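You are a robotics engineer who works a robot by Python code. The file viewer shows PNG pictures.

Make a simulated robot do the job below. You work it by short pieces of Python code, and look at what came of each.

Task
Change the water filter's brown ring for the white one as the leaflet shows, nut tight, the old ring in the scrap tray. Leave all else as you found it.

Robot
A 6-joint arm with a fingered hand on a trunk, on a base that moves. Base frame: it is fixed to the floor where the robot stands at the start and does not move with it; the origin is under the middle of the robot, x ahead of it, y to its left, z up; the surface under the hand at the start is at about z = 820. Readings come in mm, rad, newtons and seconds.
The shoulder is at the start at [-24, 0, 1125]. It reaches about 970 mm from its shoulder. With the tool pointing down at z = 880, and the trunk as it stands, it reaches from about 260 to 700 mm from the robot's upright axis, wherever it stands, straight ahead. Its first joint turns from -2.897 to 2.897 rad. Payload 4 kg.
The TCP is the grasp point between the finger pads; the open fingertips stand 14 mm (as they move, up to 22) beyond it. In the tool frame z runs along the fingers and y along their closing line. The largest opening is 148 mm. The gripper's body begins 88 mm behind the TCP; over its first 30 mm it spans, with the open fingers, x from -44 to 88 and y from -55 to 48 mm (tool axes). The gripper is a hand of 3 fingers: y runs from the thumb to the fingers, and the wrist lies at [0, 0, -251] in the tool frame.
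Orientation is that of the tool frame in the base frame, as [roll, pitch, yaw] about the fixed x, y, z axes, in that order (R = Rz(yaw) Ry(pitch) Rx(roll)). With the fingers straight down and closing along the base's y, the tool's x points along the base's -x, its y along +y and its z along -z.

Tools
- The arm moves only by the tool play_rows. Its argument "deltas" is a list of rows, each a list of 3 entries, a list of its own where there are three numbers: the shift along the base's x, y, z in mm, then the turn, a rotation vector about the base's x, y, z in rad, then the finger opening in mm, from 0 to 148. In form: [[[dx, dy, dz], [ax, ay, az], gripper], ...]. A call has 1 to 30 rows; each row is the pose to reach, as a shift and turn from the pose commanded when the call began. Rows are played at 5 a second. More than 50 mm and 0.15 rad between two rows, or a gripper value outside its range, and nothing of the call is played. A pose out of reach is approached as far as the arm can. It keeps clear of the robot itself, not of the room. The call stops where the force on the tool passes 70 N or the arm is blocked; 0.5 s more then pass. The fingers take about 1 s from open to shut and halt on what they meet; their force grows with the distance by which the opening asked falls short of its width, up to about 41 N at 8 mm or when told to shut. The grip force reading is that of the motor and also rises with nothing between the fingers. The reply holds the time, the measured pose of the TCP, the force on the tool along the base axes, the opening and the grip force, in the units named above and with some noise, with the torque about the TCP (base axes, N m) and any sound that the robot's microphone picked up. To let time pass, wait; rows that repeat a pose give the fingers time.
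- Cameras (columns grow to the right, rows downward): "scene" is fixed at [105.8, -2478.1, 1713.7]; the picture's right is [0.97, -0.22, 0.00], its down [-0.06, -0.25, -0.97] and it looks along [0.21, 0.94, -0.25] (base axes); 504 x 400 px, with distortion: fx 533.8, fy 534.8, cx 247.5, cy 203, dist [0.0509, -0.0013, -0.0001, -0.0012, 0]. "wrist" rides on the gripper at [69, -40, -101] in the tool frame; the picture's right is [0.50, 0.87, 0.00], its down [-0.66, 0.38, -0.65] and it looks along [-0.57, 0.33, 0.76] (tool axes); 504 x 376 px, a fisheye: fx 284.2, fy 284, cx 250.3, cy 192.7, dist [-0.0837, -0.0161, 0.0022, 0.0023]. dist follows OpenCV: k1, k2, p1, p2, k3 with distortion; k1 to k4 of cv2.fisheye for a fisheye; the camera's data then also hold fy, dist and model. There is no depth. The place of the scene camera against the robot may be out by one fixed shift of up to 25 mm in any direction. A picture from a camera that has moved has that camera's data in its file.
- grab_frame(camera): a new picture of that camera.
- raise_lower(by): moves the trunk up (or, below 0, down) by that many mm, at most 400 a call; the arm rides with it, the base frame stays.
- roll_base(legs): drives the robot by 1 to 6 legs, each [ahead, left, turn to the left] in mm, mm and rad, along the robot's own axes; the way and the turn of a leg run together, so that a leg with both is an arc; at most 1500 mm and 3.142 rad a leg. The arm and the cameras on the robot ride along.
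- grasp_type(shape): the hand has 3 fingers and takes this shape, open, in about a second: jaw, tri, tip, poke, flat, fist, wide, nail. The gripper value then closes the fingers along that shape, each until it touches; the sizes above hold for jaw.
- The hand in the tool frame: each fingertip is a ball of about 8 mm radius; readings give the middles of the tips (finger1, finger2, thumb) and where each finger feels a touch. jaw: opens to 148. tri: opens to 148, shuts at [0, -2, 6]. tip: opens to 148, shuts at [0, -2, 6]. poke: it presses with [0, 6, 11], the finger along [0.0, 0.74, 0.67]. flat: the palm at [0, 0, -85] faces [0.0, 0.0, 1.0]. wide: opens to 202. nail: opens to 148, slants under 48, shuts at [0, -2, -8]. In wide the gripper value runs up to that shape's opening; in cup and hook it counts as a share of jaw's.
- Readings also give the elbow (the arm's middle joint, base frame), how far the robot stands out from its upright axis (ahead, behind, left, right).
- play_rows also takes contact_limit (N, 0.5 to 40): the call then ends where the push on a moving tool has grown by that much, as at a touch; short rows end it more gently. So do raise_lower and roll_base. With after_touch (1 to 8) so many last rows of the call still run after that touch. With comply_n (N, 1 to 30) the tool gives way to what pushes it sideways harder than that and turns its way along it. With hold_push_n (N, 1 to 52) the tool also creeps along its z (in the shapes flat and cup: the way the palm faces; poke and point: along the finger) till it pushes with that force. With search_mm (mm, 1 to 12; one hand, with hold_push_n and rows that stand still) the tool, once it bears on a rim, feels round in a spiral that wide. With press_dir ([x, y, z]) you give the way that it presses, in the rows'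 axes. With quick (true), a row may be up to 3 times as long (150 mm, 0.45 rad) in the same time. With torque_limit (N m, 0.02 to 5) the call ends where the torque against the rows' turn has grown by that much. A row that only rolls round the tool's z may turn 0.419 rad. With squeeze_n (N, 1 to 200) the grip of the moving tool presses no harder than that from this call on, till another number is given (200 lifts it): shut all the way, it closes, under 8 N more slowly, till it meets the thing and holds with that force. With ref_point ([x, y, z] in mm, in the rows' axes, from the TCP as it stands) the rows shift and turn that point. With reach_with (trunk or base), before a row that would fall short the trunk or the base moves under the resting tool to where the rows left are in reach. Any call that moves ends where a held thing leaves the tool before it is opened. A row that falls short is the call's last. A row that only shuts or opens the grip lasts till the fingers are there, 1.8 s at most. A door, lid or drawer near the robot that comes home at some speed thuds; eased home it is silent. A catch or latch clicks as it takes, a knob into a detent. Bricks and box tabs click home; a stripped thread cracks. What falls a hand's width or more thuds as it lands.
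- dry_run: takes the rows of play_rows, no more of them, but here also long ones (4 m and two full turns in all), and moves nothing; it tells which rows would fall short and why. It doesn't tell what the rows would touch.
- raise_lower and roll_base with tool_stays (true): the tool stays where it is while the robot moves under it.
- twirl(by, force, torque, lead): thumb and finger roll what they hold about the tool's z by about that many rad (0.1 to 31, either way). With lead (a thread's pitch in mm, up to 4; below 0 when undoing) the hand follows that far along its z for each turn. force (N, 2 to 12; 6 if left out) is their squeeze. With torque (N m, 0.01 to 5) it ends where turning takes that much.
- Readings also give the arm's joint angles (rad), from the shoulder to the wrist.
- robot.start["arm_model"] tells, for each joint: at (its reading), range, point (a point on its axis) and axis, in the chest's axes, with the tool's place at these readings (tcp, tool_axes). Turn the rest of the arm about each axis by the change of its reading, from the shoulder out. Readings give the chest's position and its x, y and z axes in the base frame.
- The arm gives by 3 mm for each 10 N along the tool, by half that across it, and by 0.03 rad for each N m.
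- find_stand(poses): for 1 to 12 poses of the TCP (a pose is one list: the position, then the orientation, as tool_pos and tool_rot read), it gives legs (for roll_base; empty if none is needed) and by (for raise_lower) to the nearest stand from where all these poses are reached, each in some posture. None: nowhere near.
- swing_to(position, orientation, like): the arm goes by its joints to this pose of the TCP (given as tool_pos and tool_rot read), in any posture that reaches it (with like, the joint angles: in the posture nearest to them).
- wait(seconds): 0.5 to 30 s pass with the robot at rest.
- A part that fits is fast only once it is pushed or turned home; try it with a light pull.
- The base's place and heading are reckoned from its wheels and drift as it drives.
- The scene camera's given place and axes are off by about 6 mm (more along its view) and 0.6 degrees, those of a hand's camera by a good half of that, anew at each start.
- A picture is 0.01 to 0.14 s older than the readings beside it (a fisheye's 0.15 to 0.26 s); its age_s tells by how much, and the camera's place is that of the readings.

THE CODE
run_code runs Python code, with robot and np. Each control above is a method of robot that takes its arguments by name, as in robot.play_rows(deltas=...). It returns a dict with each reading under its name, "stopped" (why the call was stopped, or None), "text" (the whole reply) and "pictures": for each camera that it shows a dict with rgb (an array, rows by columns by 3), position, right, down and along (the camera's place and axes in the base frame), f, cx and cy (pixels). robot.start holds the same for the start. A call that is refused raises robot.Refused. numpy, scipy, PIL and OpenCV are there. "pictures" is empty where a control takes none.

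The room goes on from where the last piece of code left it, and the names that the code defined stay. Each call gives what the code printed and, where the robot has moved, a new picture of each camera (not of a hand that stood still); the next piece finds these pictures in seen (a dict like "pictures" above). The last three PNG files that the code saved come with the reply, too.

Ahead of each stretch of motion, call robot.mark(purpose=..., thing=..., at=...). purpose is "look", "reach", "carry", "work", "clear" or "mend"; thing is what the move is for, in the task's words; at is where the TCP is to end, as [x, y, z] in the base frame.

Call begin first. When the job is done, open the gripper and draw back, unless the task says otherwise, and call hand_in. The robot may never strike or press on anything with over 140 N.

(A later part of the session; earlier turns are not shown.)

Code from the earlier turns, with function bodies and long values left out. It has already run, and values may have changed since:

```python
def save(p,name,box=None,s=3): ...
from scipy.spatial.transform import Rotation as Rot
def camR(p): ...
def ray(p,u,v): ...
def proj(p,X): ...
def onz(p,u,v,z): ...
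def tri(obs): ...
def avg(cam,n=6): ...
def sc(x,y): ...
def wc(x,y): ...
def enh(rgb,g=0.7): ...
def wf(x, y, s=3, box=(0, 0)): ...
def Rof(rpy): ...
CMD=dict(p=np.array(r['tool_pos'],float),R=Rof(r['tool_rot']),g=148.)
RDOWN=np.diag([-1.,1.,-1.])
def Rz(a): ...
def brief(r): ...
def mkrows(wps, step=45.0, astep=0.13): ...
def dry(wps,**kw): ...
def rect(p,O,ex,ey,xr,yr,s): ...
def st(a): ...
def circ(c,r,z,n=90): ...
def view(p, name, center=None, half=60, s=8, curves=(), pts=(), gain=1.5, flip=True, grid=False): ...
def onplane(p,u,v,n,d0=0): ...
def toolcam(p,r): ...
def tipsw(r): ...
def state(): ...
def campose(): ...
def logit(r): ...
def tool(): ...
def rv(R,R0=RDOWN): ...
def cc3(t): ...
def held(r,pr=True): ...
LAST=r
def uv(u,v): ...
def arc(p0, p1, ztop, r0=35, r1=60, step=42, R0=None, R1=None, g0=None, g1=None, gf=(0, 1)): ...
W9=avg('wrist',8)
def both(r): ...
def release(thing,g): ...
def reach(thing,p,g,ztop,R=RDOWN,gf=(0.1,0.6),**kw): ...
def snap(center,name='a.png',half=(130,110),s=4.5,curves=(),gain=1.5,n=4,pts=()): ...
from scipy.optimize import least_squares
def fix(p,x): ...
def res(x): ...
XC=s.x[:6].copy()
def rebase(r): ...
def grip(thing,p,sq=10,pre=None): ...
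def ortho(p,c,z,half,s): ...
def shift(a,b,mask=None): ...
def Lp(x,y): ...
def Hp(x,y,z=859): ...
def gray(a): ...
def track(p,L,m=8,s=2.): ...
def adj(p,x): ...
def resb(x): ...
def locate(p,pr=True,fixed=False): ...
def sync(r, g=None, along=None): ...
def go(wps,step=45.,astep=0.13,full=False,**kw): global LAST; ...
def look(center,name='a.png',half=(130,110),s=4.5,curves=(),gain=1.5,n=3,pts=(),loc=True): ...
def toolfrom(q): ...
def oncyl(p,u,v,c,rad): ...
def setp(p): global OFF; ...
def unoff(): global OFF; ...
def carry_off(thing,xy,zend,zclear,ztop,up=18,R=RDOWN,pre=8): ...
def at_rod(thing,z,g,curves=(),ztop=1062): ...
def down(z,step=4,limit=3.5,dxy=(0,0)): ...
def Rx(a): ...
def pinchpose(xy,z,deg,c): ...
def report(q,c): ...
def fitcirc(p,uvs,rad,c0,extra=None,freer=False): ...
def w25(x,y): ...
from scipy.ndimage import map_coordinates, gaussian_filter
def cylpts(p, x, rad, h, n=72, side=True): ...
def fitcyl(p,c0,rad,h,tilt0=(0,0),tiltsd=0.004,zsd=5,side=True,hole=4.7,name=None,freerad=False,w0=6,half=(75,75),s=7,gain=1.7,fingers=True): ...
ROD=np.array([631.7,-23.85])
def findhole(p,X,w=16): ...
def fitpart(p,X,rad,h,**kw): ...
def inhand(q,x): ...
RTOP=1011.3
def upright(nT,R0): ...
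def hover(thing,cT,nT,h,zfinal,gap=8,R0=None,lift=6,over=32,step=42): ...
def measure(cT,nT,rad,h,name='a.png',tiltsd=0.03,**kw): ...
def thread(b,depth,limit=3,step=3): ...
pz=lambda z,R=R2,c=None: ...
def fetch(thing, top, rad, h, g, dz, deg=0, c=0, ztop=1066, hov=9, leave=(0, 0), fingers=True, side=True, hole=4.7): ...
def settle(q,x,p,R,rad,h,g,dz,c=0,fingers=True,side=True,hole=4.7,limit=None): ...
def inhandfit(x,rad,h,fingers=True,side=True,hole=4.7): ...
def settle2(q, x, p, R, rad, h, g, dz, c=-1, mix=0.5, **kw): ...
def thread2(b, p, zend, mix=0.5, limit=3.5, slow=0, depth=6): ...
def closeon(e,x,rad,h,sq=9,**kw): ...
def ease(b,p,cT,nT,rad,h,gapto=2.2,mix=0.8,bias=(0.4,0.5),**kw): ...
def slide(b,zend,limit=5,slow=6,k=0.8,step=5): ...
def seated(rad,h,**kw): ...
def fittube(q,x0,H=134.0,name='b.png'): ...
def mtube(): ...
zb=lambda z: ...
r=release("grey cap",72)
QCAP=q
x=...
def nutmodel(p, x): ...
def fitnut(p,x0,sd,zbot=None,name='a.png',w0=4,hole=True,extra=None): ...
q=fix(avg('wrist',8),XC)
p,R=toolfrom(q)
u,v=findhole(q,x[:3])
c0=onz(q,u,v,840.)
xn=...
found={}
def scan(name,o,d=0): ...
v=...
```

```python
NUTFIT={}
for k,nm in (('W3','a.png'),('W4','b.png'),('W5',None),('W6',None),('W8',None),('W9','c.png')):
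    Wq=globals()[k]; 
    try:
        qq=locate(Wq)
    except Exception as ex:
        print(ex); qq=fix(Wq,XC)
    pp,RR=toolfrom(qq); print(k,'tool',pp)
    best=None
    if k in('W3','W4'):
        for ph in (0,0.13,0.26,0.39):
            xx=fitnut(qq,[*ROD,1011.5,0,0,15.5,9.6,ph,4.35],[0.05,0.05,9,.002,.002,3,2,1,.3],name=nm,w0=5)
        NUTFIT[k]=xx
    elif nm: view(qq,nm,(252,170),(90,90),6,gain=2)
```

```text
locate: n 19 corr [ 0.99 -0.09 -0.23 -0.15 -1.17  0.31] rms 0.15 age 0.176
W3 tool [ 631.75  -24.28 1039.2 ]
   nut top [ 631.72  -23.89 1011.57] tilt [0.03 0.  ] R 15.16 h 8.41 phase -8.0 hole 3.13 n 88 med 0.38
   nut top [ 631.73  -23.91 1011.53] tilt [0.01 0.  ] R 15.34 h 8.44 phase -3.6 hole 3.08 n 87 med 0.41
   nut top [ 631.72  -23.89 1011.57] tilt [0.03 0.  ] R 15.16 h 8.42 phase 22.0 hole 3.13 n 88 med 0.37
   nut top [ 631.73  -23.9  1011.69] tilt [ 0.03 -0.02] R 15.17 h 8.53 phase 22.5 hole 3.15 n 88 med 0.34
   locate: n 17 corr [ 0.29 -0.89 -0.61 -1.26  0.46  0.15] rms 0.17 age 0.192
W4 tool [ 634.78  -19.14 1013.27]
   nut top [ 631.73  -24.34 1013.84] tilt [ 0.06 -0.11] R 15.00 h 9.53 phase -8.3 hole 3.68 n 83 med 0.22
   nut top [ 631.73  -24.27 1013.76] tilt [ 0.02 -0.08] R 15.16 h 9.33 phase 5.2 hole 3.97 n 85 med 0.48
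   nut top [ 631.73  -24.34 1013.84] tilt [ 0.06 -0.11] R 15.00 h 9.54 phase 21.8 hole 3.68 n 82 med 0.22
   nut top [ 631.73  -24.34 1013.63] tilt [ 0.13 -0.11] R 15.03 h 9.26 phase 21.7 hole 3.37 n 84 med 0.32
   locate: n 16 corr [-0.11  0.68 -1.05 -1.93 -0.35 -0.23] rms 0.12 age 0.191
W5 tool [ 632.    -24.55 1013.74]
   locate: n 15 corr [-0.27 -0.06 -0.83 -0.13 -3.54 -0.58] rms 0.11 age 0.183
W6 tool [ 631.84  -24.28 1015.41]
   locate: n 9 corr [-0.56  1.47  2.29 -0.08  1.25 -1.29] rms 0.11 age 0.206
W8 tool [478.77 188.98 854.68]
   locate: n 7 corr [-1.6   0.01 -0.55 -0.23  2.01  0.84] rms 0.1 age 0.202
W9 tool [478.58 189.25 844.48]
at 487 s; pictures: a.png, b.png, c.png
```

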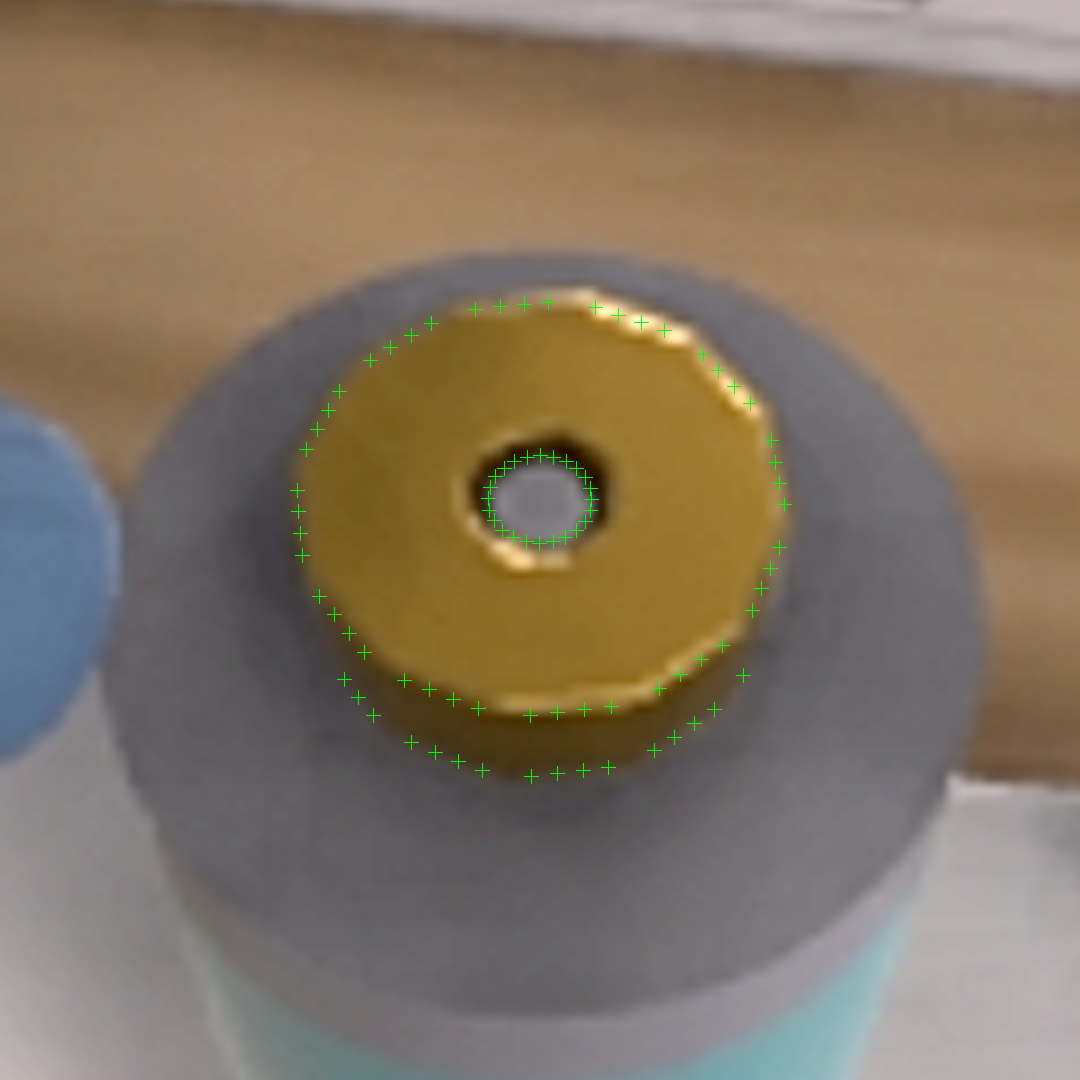

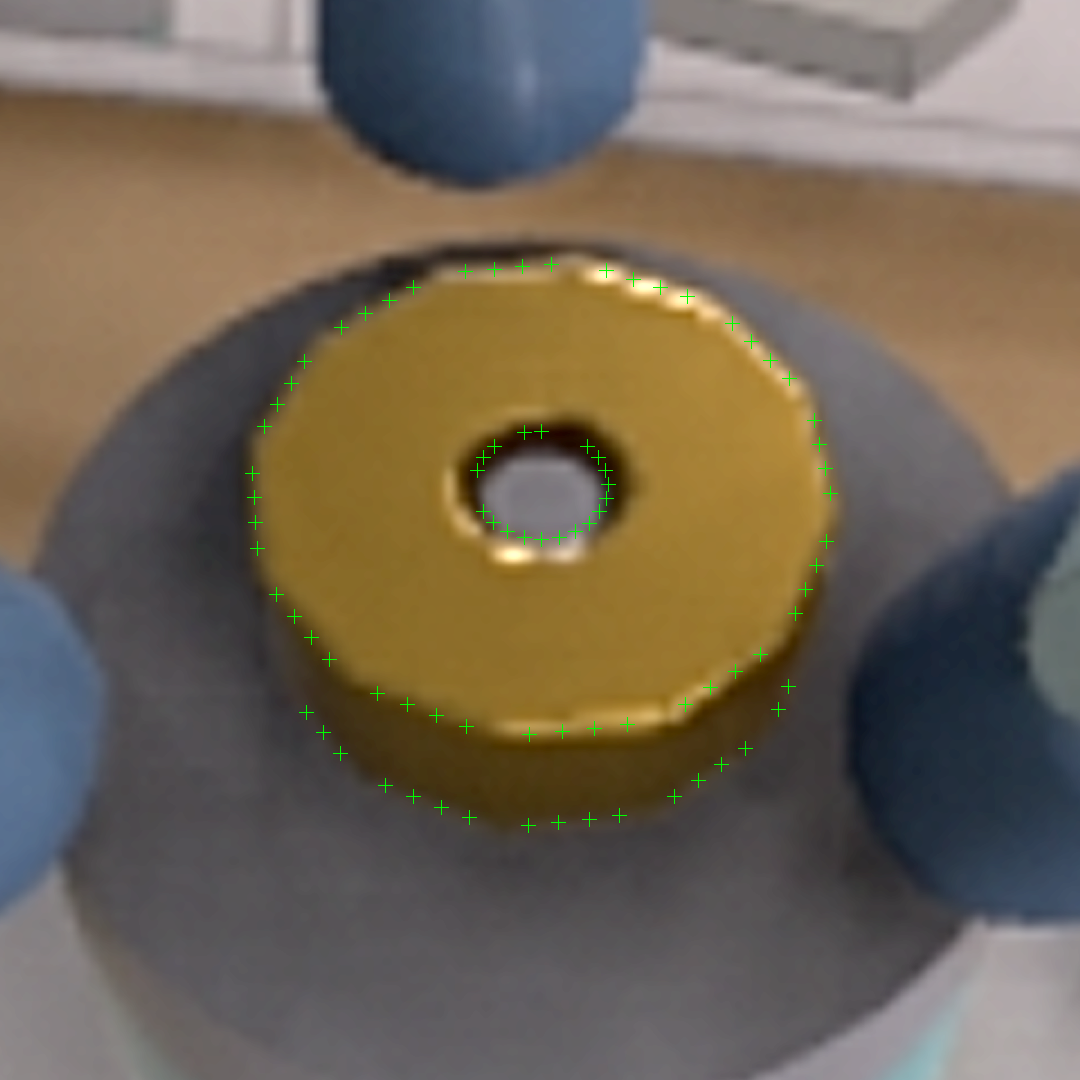

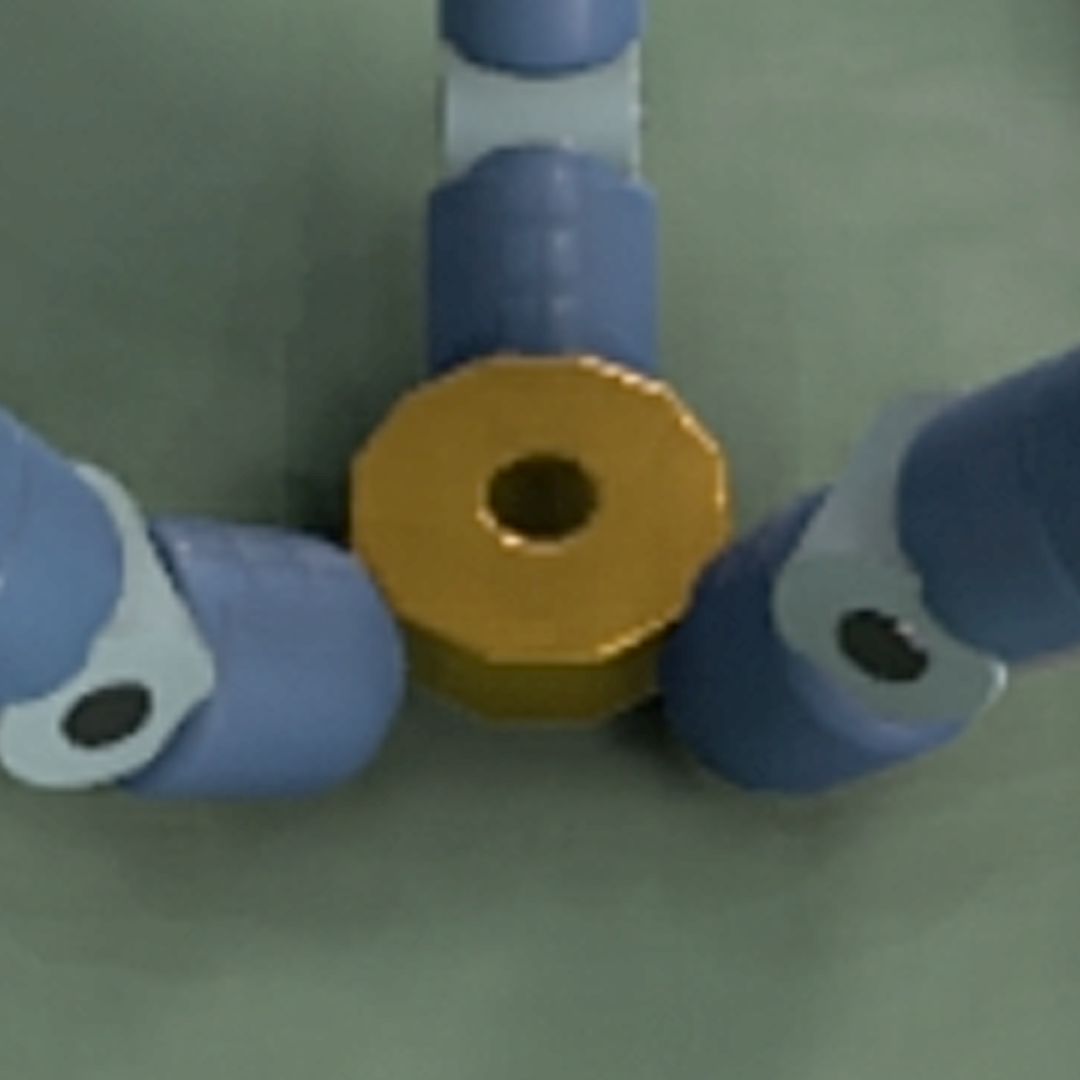

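```python
for k in ('W3','W4','W5'):
    qq=locate(globals()[k],pr=False); pp,RR=toolfrom(qq)
    xx=fitnut(qq,[*ROD,1012.8,0,0,15.2,9.4,0.38,4.3],[2,2,9,.002,.002,0.01,2,1,.3],name=None,w0=4,hole=False); print(k,'in tool',RR.T@(xx[:3]-pp))
SDN=[9,9,9,.003,.003,0.01,0.3,1,.3]
q=fix(avg('wrist',8),XC); p,R=toolfrom(q); u,v=findhole(q,xn[:3]); c0=onz(q,u,v,843.)
xn=fitnut(q,[*c0,0,0,15.2,9.4,0.31,4.3],SDN); print('now in tool',R.T@(xn[:3]-p))
qq=fix(W9,XC); pp,RR=toolfrom(qq); u,v=findhole(qq,xn[:3]); xx=fitnut(qq,[*onz(qq,u,v,842.5),0,0,15.2,9.4,0.31,4.3],SDN,name=None); print('W9 in tool',RR.T@(xx[:3]-pp),pp)
```

```text
nut top [ 631.84  -24.   1012.17] tilt [ 0.06 -0.02] R 15.20 h 9.06 phase 22.6 hole 4.30 n 63 med 0.21
W3 in tool [-0.02  0.4  27.03]
   nut top [ 632.55  -23.97 1012.61] tilt [ 0.11 -0.05] R 15.20 h 9.58 phase 21.7 hole 4.30 n 66 med 0.19
W4 in tool [ 2.24 -4.83  0.65]
   nut top [ 631.84  -23.94 1012.11] tilt [0.06 0.01] R 15.20 h 9.23 phase 22.0 hole 4.30 n 37 med 0.19
W5 in tool [0.17 0.61 1.63]
   nut top [478.08 189.   843.43] tilt [ 0.23 -0.02] R 15.20 h 9.32 phase 18.1 hole 4.24 n 91 med 0.22
now in tool [ 1.02 -1.53 10.23]
   nut top [479.71 188.44 846.91] tilt [ 0.56 -0.09] R 15.20 h 9.13 phase 17.7 hole 4.23 n 62 med 0.17
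W9 in tool [ 0.7  -0.75 -1.74] [480.42 189.2  845.18]
at 487 s; pictures: a.png
```

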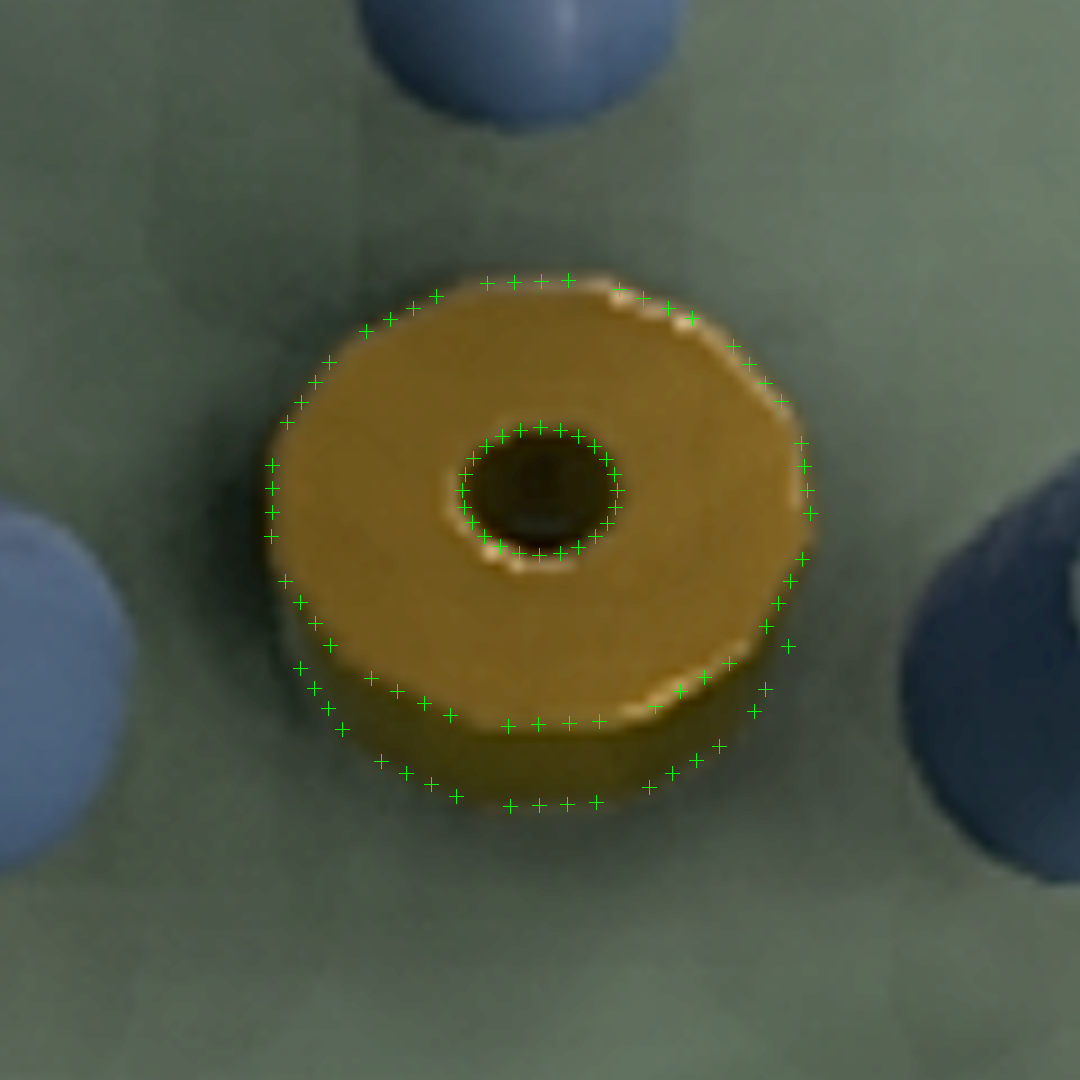

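```python
want=np.array([0.2,0.2,2.2]); d=xn[:3]-(p+R@want); p0=CMD['p'].copy(); print(d)
r=go([(p0+d*[1,1,0.5],None,42),(p0+d*[1,1,0.85],None,40),(p0+d,None,39)],contact_limit=3); logit(r)
def mnut(x0,loc=False,sd=SDN,name='a.png',hole=True,w0=4):
    q=locate(avg('wrist',6)) if loc else fix(avg('wrist',6),XC); p,R=toolfrom(q); x0=np.array(x0,float)
    if hole:
        u,v=findhole(q,x0[:3]); x0[:3]=onz(q,u,v,x0[2])
    x=fitnut(q,x0,sd,name=name,hole=hole,w0=w0); print('   tool',p,'cmd',CMD['p'],'nut in tool',*inhand(q,x)); return q,x,p,R
q,xn,p,R=mnut(xn)
```

```text
[-0.86 -1.73 -8.03]
stop: None | t 487.9 pos [480.7, 188.8, 844.7] rot [-3.139, -0.004, -3.141] F [0.1, -0.2, 0.0] M [0.01, -0.02, 0.0] open 38.1 gf 0.0
   tips [[23.2, 13.3, 6.3], [-22.8, 12.8, 6.1], [0.0, -27.2, 5.8]] {}
   nut top [479.74 188.67 843.27] tilt [ 0.31 -0.07] R 15.20 h 9.41 phase 16.7 hole 4.25 n 75 med 0.16
   tool [479.91 187.69 844.96] cmd [478.34 187.37 845.27] nut in tool [0.16 0.97 1.69] [ 0.   -0.01 -1.  ]
at 488 s; pictures: scene, wrist, a.png
```

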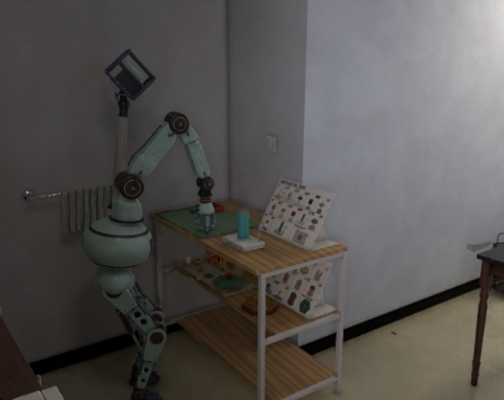

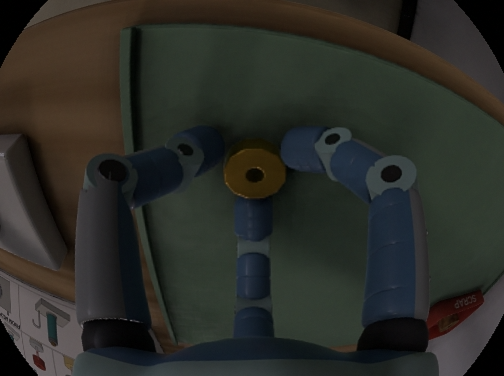

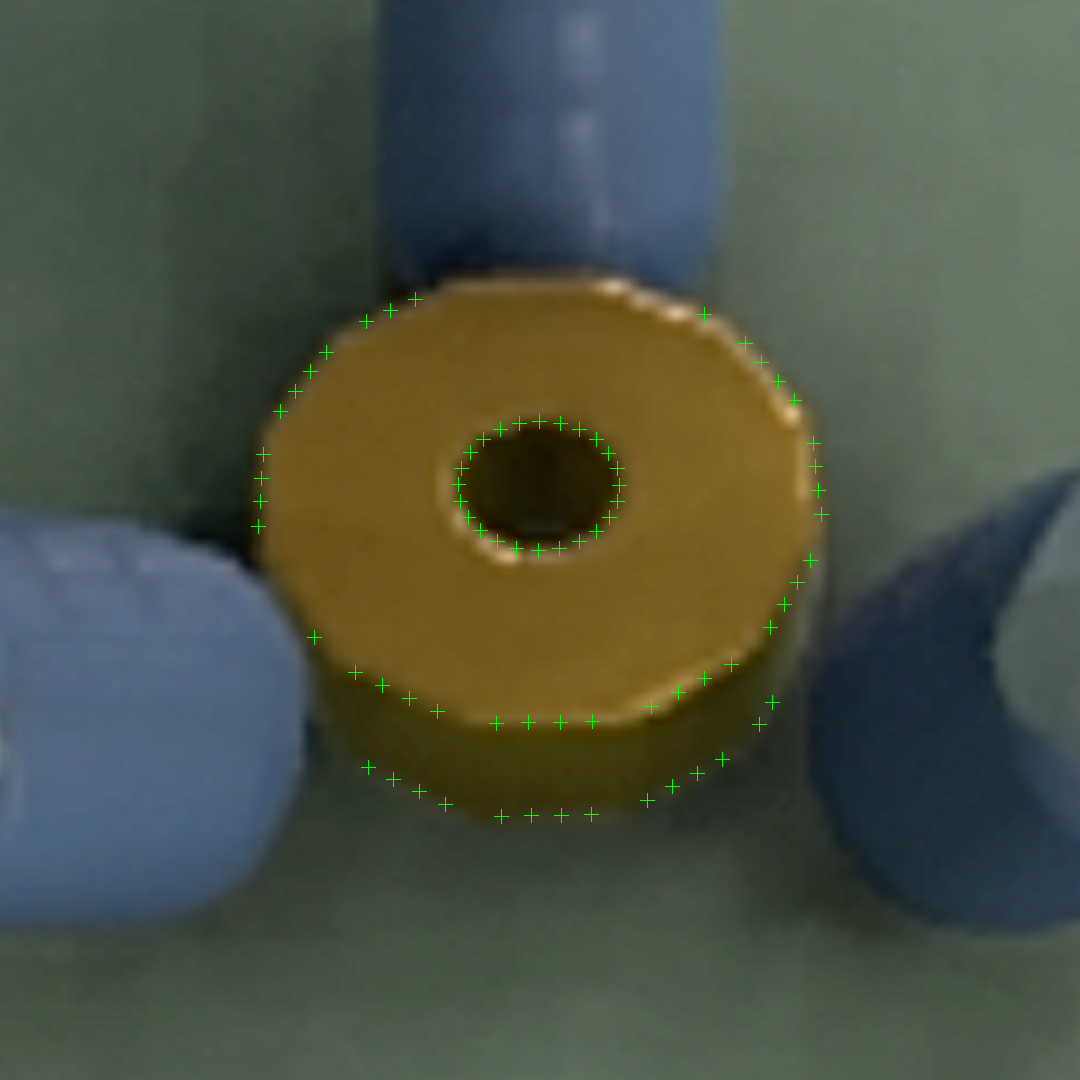

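```python
r=go([(CMD['p']+[0,0.4,0],None,0)],squeeze_n=9); logit(r)
SDH=[9,9,9,.03,.03,0.01,0.3,1,.3]
q,xn,p,R=mnut(xn,sd=SDH); cT,nT=inhand(q,xn)
HN=13.4
if all(t is not None for t in r.get('touch',[None])) and abs(nT[2])>0.997 and cT[2]<3.2:
    nU=np.array([0,0,-1.])*0.5+nT*0.5; nU/=np.linalg.norm(nU)
    hover("nut",cT+[0,0.4,-0.4],nU,HN,1016.3,gap=6.5)
    def mnut2(name='b.png'):
        q=locate(avg('wrist',6)); p,R=toolfrom(q); n=R@nT
        x=fitnut(q,[*(p+R@cT),-n[1],n[0],*xn[5:]],[3,3,3,.03,.03,0.01,0.3,1,.3],name=name,w0=4)
        n=Rot.from_rotvec([x[3],x[4],0]).as_matrix()[:,2]; b=x[:3]-HN*n
        print('   tool',p,'reading',LAST['tool_pos'],'cmd',CMD['p'],'\n   bottom',b,'off rod',b[:2]-ROD,'gap %.1f'%(b[2]-RTOP),'in hand',*inhand(q,x)); return q,x,b,p,R
    q,xn,b,p,R=mnut2(); cT,nT=inhand(q,xn)
```

```text
stop: None | t 489.2 pos [479.8, 188.8, 844.3] rot [-3.139, -0.004, -3.141] F [-0.8, 0.0, 0.3] M [0.01, -0.04, 0.01] open 25.7 gf 8.9
   tips [[17.1, 10.5, 5.6], [-17.9, 10.1, 5.4], [0.3, -19.0, 5.1]] {'touch': [[12.7, 8.2, 5.5], [-14.2, 6.6, 4.9], [-0.9, -13.2, 4.7]]}
   nut top [478.42 188.55 843.66] tilt [2.25 0.4 ] R 15.20 h 9.42 phase 17.8 hole 4.22 n 63 med 0.19
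   tool [477.47 188.14 844.  ] cmd [478.34 187.77 845.27] nut in tool [-0.95  0.41  0.34] [-0.   -0.04 -1.  ]
stop: None | t 492.8 pos [631.2, -24.5, 1029.6] rot [-3.124, 0.001, -3.141] F [0.3, -0.5, -1.1] M [0.01, 0.02, 0.02] open 26.5 gf 8.9
   tips [[16.9, 9.2, 4.6], [-17.9, 10.1, 5.4], [0.3, -19.0, 5.1]] {'touch': [[11.4, 7.8, 4.2], [-13.7, 7.2, 5.3], [-0.7, -12.6, 5.4]]}
   locate: n 16 corr [ 0.13 -0.49  0.09  1.22 -1.2  -0.18] rms 0.11 age 0.186
   nut top [ 632.65  -24.77 1029.28] tilt [-0.39  0.66] R 15.20 h 9.62 phase 16.0 hole 4.29 n 62 med 0.21
   tool [ 631.04  -25.81 1029.57] reading [631.2, -24.5, 1029.6] cmd [ 630.75  -24.66 1031.15] 
   bottom [ 632.49  -24.86 1015.88] off rod [ 0.79 -1.01] gap 4.6 in hand [-1.61  1.05  0.28] [-0.01 -0.01 -1.  ]
at 493 s; pictures: scene, wrist, a.png, b.png
```

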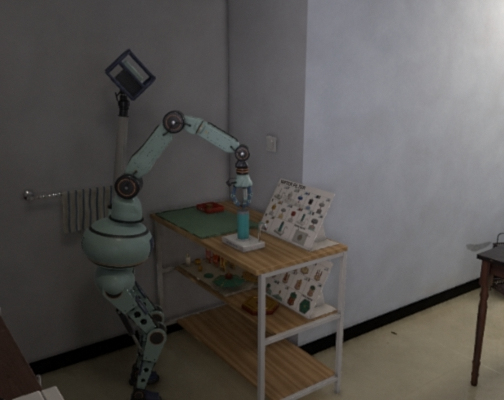

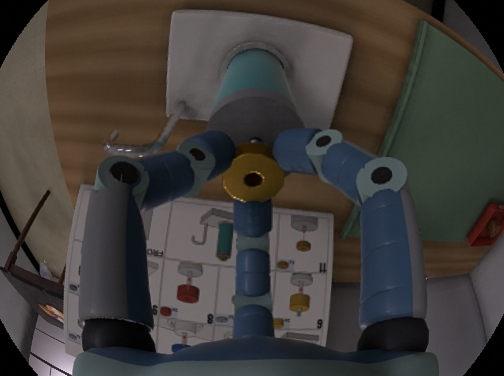

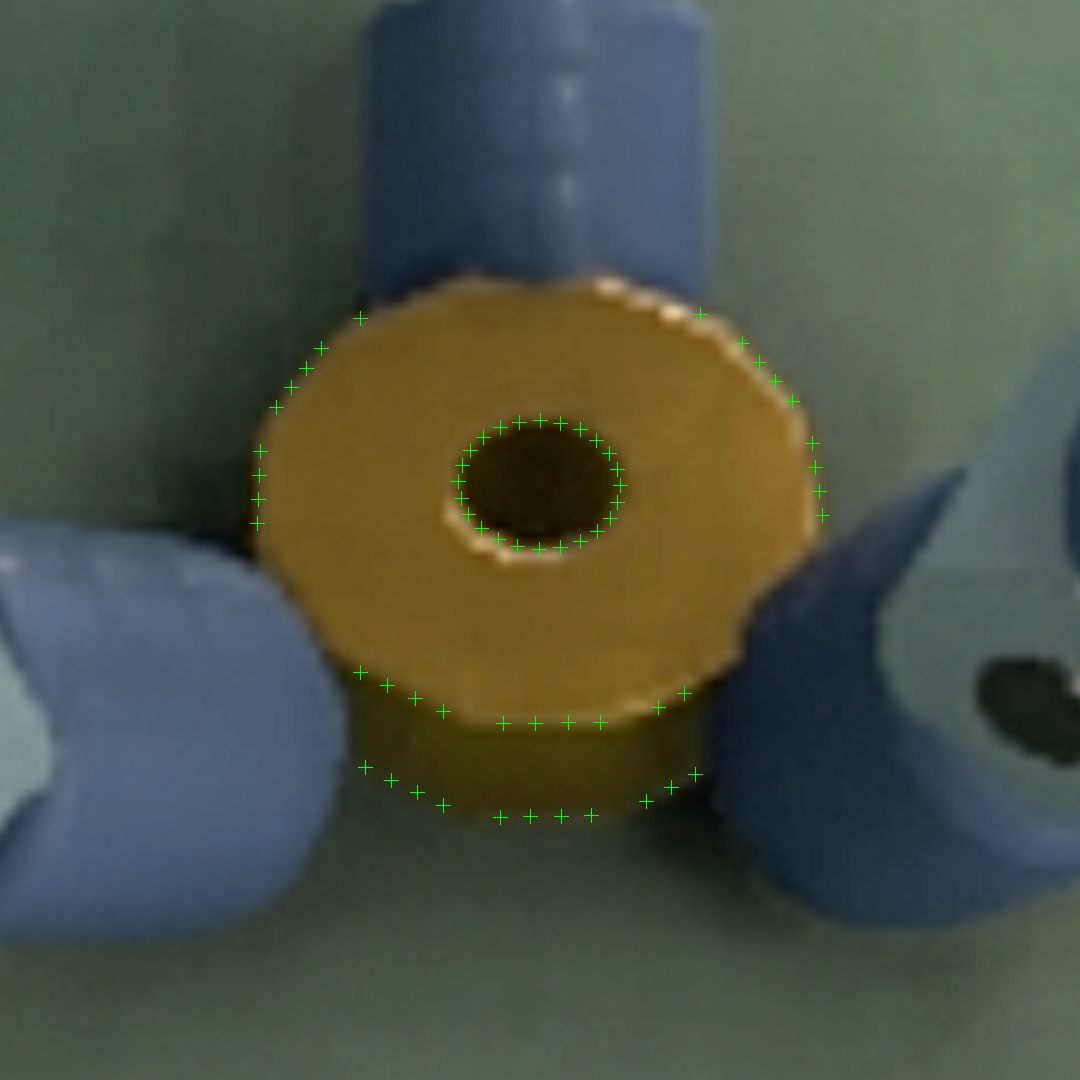

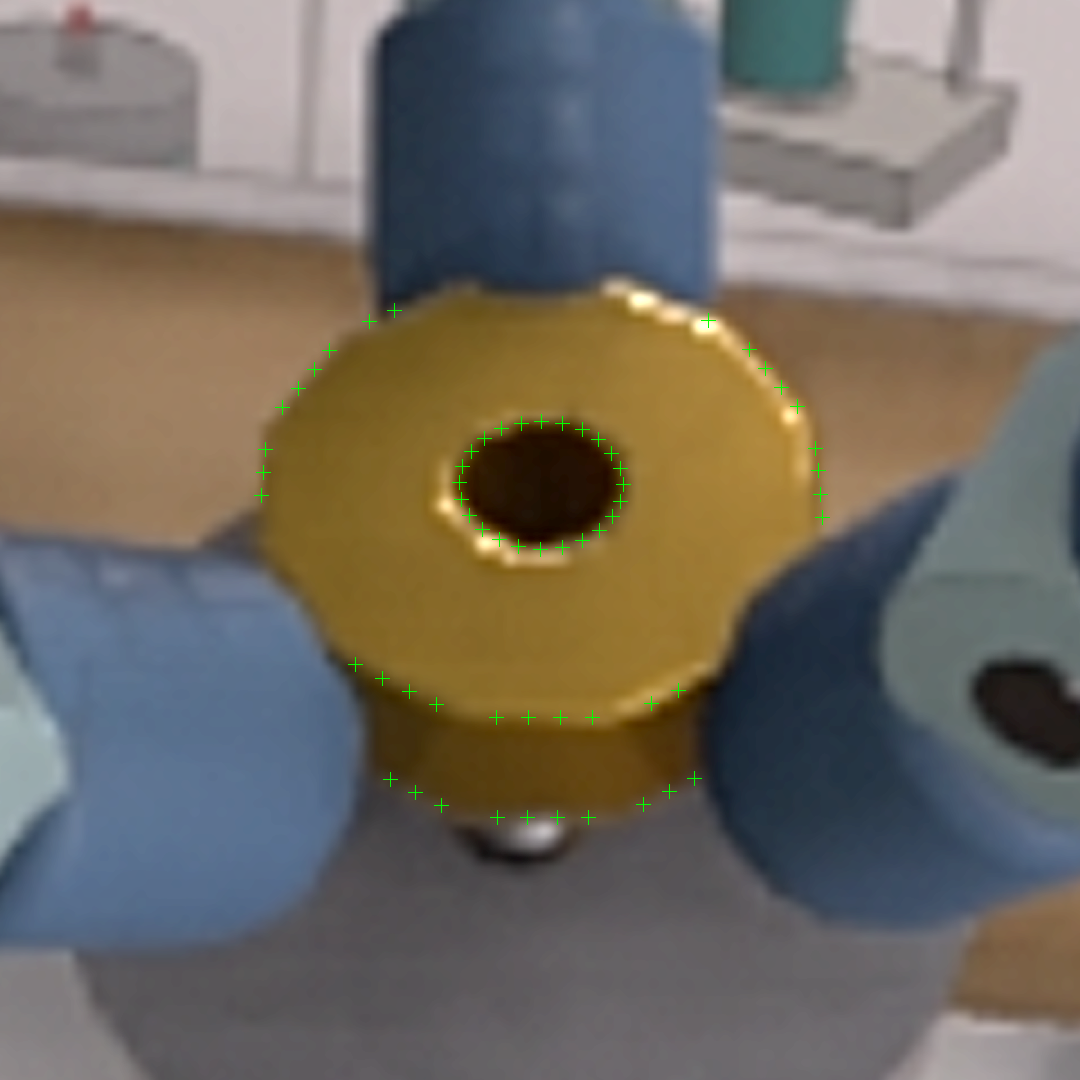

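```python
Rn=Rot.from_rotvec(np.radians([0.7,-0.3,0])).as_matrix()@CMD['R']; print(np.degrees(Rot.from_matrix(Rn@RDOWN.T).as_rotvec()))
p0=CMD['p'].copy(); d=np.array([-0.55,0.75]); dz=-(b[2]-RTOP-1.8)
r=go([(p0+[*d,dz*0.5],Rn,None),(p0+[*d,dz*0.85],Rn,None),(p0+[*d,dz],Rn,None)]); logit(r)
q,xn,b,p,R=mnut2('a.png'); cT,nT=inhand(q,xn)
if np.hypot(*(b[:2]-ROD))<1.3:
    p0=CMD['p'].copy(); xy=p0[:2]+(ROD-b[:2])*0.75; gap=b[2]-RTOP
    r=go([([*xy,p0[2]-0.4*gap],None,None,5),([*xy,p0[2]-gap-11],None,None,1.6)],contact_limit=3); logit(r)
    q,xn,b,p,R=mnut2('b.png')
```

```text
[-0.48 -0.4  -0.  ]
stop: None | t 493.6 pos [631.4, -22.9, 1028.0] rot [-3.132, 0.003, 3.14] F [-0.4, 0.7, -0.9] M [-0.01, 0.0, -0.04] open 26.5 gf 8.6
   tips [[16.9, 9.2, 4.6], [-17.9, 10.1, 5.4], [0.3, -19.0, 5.1]] {'touch': [[10.5, 8.3, 5.1], [-14.3, 7.8, 4.4], [-0.7, -13.5, 5.7]]}
   locate: n 15 corr [-1.29 -0.76 -0.   -0.23 -2.66  1.25] rms 0.07 age 0.186
   nut top [ 631.93  -22.78 1027.45] tilt [-0.59  0.45] R 15.20 h 9.73 phase 16.9 hole 4.26 n 62 med 0.23
   tool [ 630.55  -23.72 1027.38] reading [631.4, -22.9, 1028.0] cmd [ 630.2   -23.91 1028.38] 
   bottom [ 631.82  -22.92 1014.05] off rod [0.12 0.93] gap 2.7 in hand [-1.38  0.93 -0.07] [-0.01  0.   -1.  ]
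stop: stopped in row 9: the force on the tool changed by as much as was asked; the commanded pose now lies on the row's line, as far along as the tool got | t 496.1 pos [629.9, -23.4, 1017.9] rot [-3.132, 0.005, 3.14] F [0.2, 0.8, 0.7] M [0.04, -0.04, 0.0] open 26.5 gf 9.2
   tips [[16.9, 9.2, 4.6], [-18.3, 10.3, 4.9], [0.3, -19.0, 5.1]] {'touch': [[10.9, 7.5, 5.5], [-13.7, 7.2, 4.9], [-1.5, -14.8, 4.8]]}
   locate: n 16 corr [-0.72 -0.18 -0.5  -0.02  0.33  0.23] rms 0.13 age 0.191
   nut top [ 632.17  -23.75 1017.16] tilt [ 2.06 -0.95] R 15.20 h 9.82 phase 13.2 hole 4.24 n 64 med 0.27
   tool [ 630.32  -24.41 1017.21] reading [629.9, -23.4, 1017.9] cmd [ 630.11  -24.61 1017.9 ] 
   bottom [ 632.4   -23.27 1003.77] off rod [0.7  0.58] gap -7.5 in hand [-1.85  0.66  0.05] [ 0.01 -0.05 -1.  ]
at 496 s; pictures: scene, wrist, a.png, b.png
```

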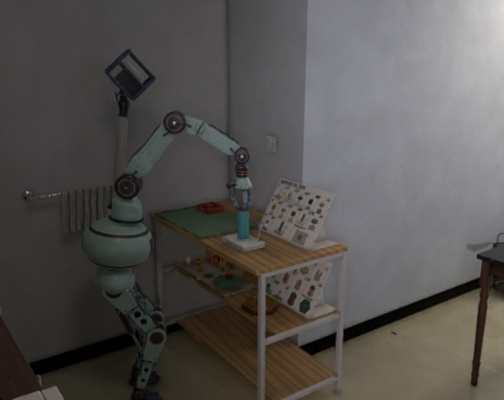

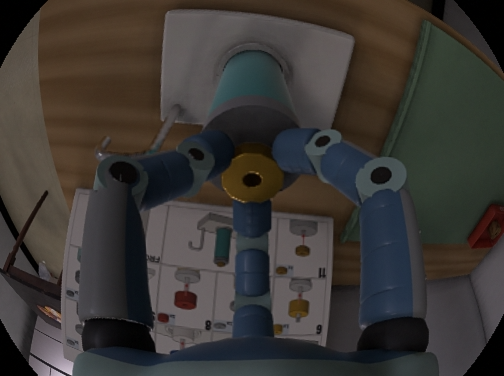

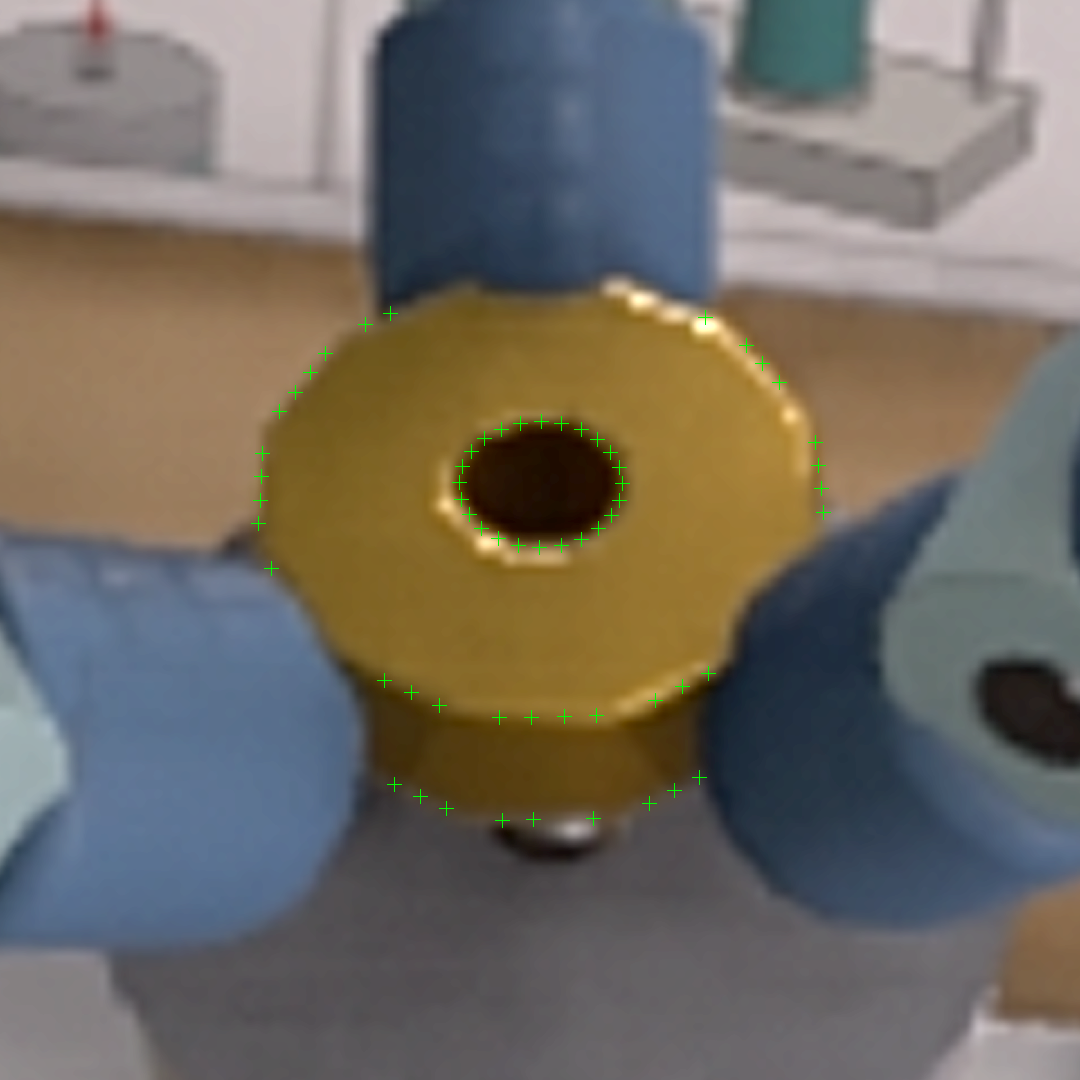

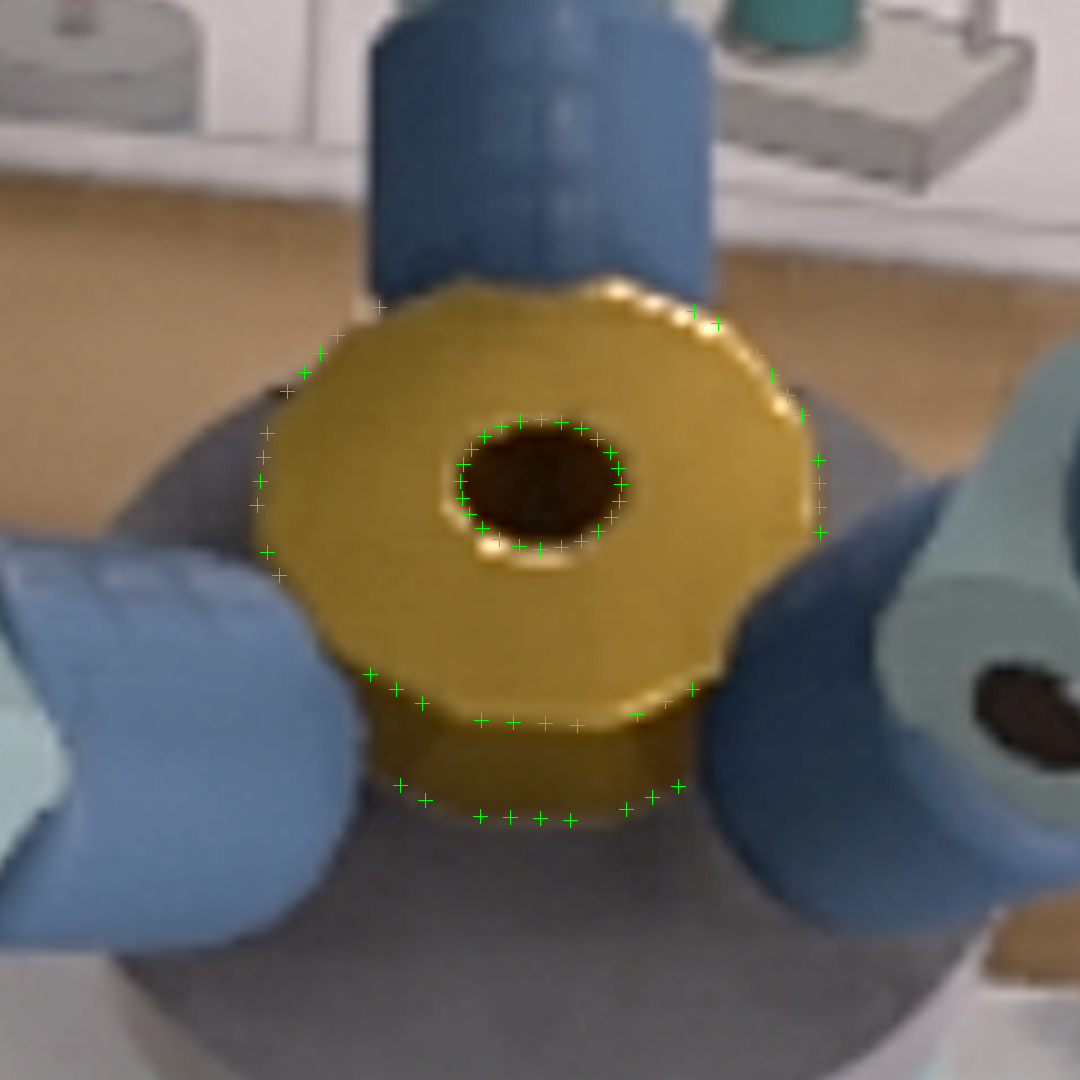

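```python
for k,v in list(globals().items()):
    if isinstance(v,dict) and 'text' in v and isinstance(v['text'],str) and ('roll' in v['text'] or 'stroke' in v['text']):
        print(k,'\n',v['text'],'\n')
print(LAST['text'])
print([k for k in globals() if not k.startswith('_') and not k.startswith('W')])
```

```text
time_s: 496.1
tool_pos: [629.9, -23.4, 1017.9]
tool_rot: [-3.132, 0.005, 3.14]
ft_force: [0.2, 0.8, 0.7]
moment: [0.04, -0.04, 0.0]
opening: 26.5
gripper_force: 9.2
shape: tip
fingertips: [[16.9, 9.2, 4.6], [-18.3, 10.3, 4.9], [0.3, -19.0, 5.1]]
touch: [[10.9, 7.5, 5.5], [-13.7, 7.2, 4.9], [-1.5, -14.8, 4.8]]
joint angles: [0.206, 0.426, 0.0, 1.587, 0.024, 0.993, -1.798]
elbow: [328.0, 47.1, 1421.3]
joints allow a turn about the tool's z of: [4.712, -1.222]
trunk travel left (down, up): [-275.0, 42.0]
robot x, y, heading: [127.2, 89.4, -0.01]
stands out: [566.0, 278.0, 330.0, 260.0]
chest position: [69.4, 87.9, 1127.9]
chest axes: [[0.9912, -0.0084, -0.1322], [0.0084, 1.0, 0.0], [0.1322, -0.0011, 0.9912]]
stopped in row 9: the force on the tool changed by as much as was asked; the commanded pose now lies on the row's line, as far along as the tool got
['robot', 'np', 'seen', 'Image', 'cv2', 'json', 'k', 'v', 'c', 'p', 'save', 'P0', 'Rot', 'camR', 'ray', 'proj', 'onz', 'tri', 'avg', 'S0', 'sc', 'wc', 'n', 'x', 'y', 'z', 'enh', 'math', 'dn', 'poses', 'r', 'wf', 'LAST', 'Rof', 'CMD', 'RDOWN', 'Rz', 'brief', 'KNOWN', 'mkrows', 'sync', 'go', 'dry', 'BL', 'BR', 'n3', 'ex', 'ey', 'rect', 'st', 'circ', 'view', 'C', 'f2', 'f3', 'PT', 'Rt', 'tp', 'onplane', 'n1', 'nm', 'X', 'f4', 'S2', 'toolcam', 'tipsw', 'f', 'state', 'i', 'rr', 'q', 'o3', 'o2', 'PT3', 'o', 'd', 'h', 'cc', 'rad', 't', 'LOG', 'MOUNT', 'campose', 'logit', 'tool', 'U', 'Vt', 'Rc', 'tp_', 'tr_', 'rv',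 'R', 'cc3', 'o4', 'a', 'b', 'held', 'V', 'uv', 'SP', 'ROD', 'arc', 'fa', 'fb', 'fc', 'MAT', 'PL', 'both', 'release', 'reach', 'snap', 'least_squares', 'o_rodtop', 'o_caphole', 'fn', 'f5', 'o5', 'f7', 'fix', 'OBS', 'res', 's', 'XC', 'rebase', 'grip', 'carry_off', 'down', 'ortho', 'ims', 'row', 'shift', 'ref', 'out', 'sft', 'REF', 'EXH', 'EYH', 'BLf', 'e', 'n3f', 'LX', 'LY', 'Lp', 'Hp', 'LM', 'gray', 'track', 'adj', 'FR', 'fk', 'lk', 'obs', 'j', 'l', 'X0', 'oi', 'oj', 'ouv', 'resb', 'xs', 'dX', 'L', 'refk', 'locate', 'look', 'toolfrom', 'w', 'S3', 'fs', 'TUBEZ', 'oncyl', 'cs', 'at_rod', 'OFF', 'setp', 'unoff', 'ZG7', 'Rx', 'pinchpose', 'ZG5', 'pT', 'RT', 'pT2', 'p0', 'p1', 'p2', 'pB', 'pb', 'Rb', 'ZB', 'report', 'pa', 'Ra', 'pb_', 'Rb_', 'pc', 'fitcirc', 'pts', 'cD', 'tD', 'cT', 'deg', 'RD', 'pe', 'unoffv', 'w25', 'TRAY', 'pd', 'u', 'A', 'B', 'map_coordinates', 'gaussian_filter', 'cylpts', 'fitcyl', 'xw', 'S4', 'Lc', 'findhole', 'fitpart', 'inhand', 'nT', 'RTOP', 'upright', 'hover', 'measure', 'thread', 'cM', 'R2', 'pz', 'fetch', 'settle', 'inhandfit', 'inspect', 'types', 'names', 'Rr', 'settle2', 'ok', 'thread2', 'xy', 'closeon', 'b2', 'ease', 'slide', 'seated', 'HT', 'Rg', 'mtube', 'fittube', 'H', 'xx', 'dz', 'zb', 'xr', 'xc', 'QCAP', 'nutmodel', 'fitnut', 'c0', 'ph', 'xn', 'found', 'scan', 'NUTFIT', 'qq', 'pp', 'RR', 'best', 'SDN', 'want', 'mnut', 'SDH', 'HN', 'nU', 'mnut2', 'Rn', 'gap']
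at 496 s; pictures: none, as the robot has not moved
```

```python
robot.mark(purpose="work",thing="nut",at=[631.7,-23.9,1014.5])
r=go([(CMD['p']+[1.0,0.2,-0.6],RDOWN,None)]); logit(r)
r=robot.twirl(by=7.0,force=8,torque=0.15,lead=1.0); LAST=r; print(r['text']); logit(r)
q=locate(avg('wrist',6)); p,R=toolfrom(q); print(p)
view(q,'b.png',np.array([*ROD,1012]),(110,110),4.5,gain=1.5)
```

```text
stop: None | t 496.5 pos [630.2, -23.2, 1017.7] rot [3.14, -0.002, -3.141] F [-2.1, -0.9, 1.9] M [0.0, 0.0, -0.01] open 26.6 gf 8.8
   tips [[16.9, 9.2, 4.6], [-18.3, 10.3, 4.9], [0.3, -19.0, 5.1]] {'touch': [[12.5, 6.5, 4.5], [-13.2, 6.1, 4.8], [-0.8, -13.9, 5.6]]}
time_s: 516.3
tool_pos: [629.9, -24.7, 1016.2]
tool_rot: [3.139, 0.001, -0.718]
ft_force: [0.1, -0.2, 0.2]
mean force: [-0.37, -0.16, 0.12]
moment: [0.01, -0.01, -0.07]
opening: 34.2
gripper_force: 0.1
shape: tip
fingertips: [[22.3, 12.4, 5.5], [-21.9, 13.7, 6.4], [0.2, -24.8, 6.5]]
joint angles: [0.209, 0.435, 0.0, 1.576, 0.031, 1.004, 2.054]
elbow: [327.2, 46.4, 1420.2]
trunk travel left (down, up): [-275.0, 42.0]
robot x, y, heading: [127.2, 89.4, -0.01]
stands out: [616.0, 278.0, 330.0, 260.0]
chest position: [69.5, 88.4, 1130.5]
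chest axes: [[0.9912, -0.0084, -0.1322], [0.0084, 1.0, 0.0], [0.1322, -0.0011, 0.9912]]
fingers rolled: 6.999
strokes: 3
   locate: only 3 landmarks
[ 631.    -26.72 1015.67]
at 516 s; pictures: scene, wrist, b.png
```

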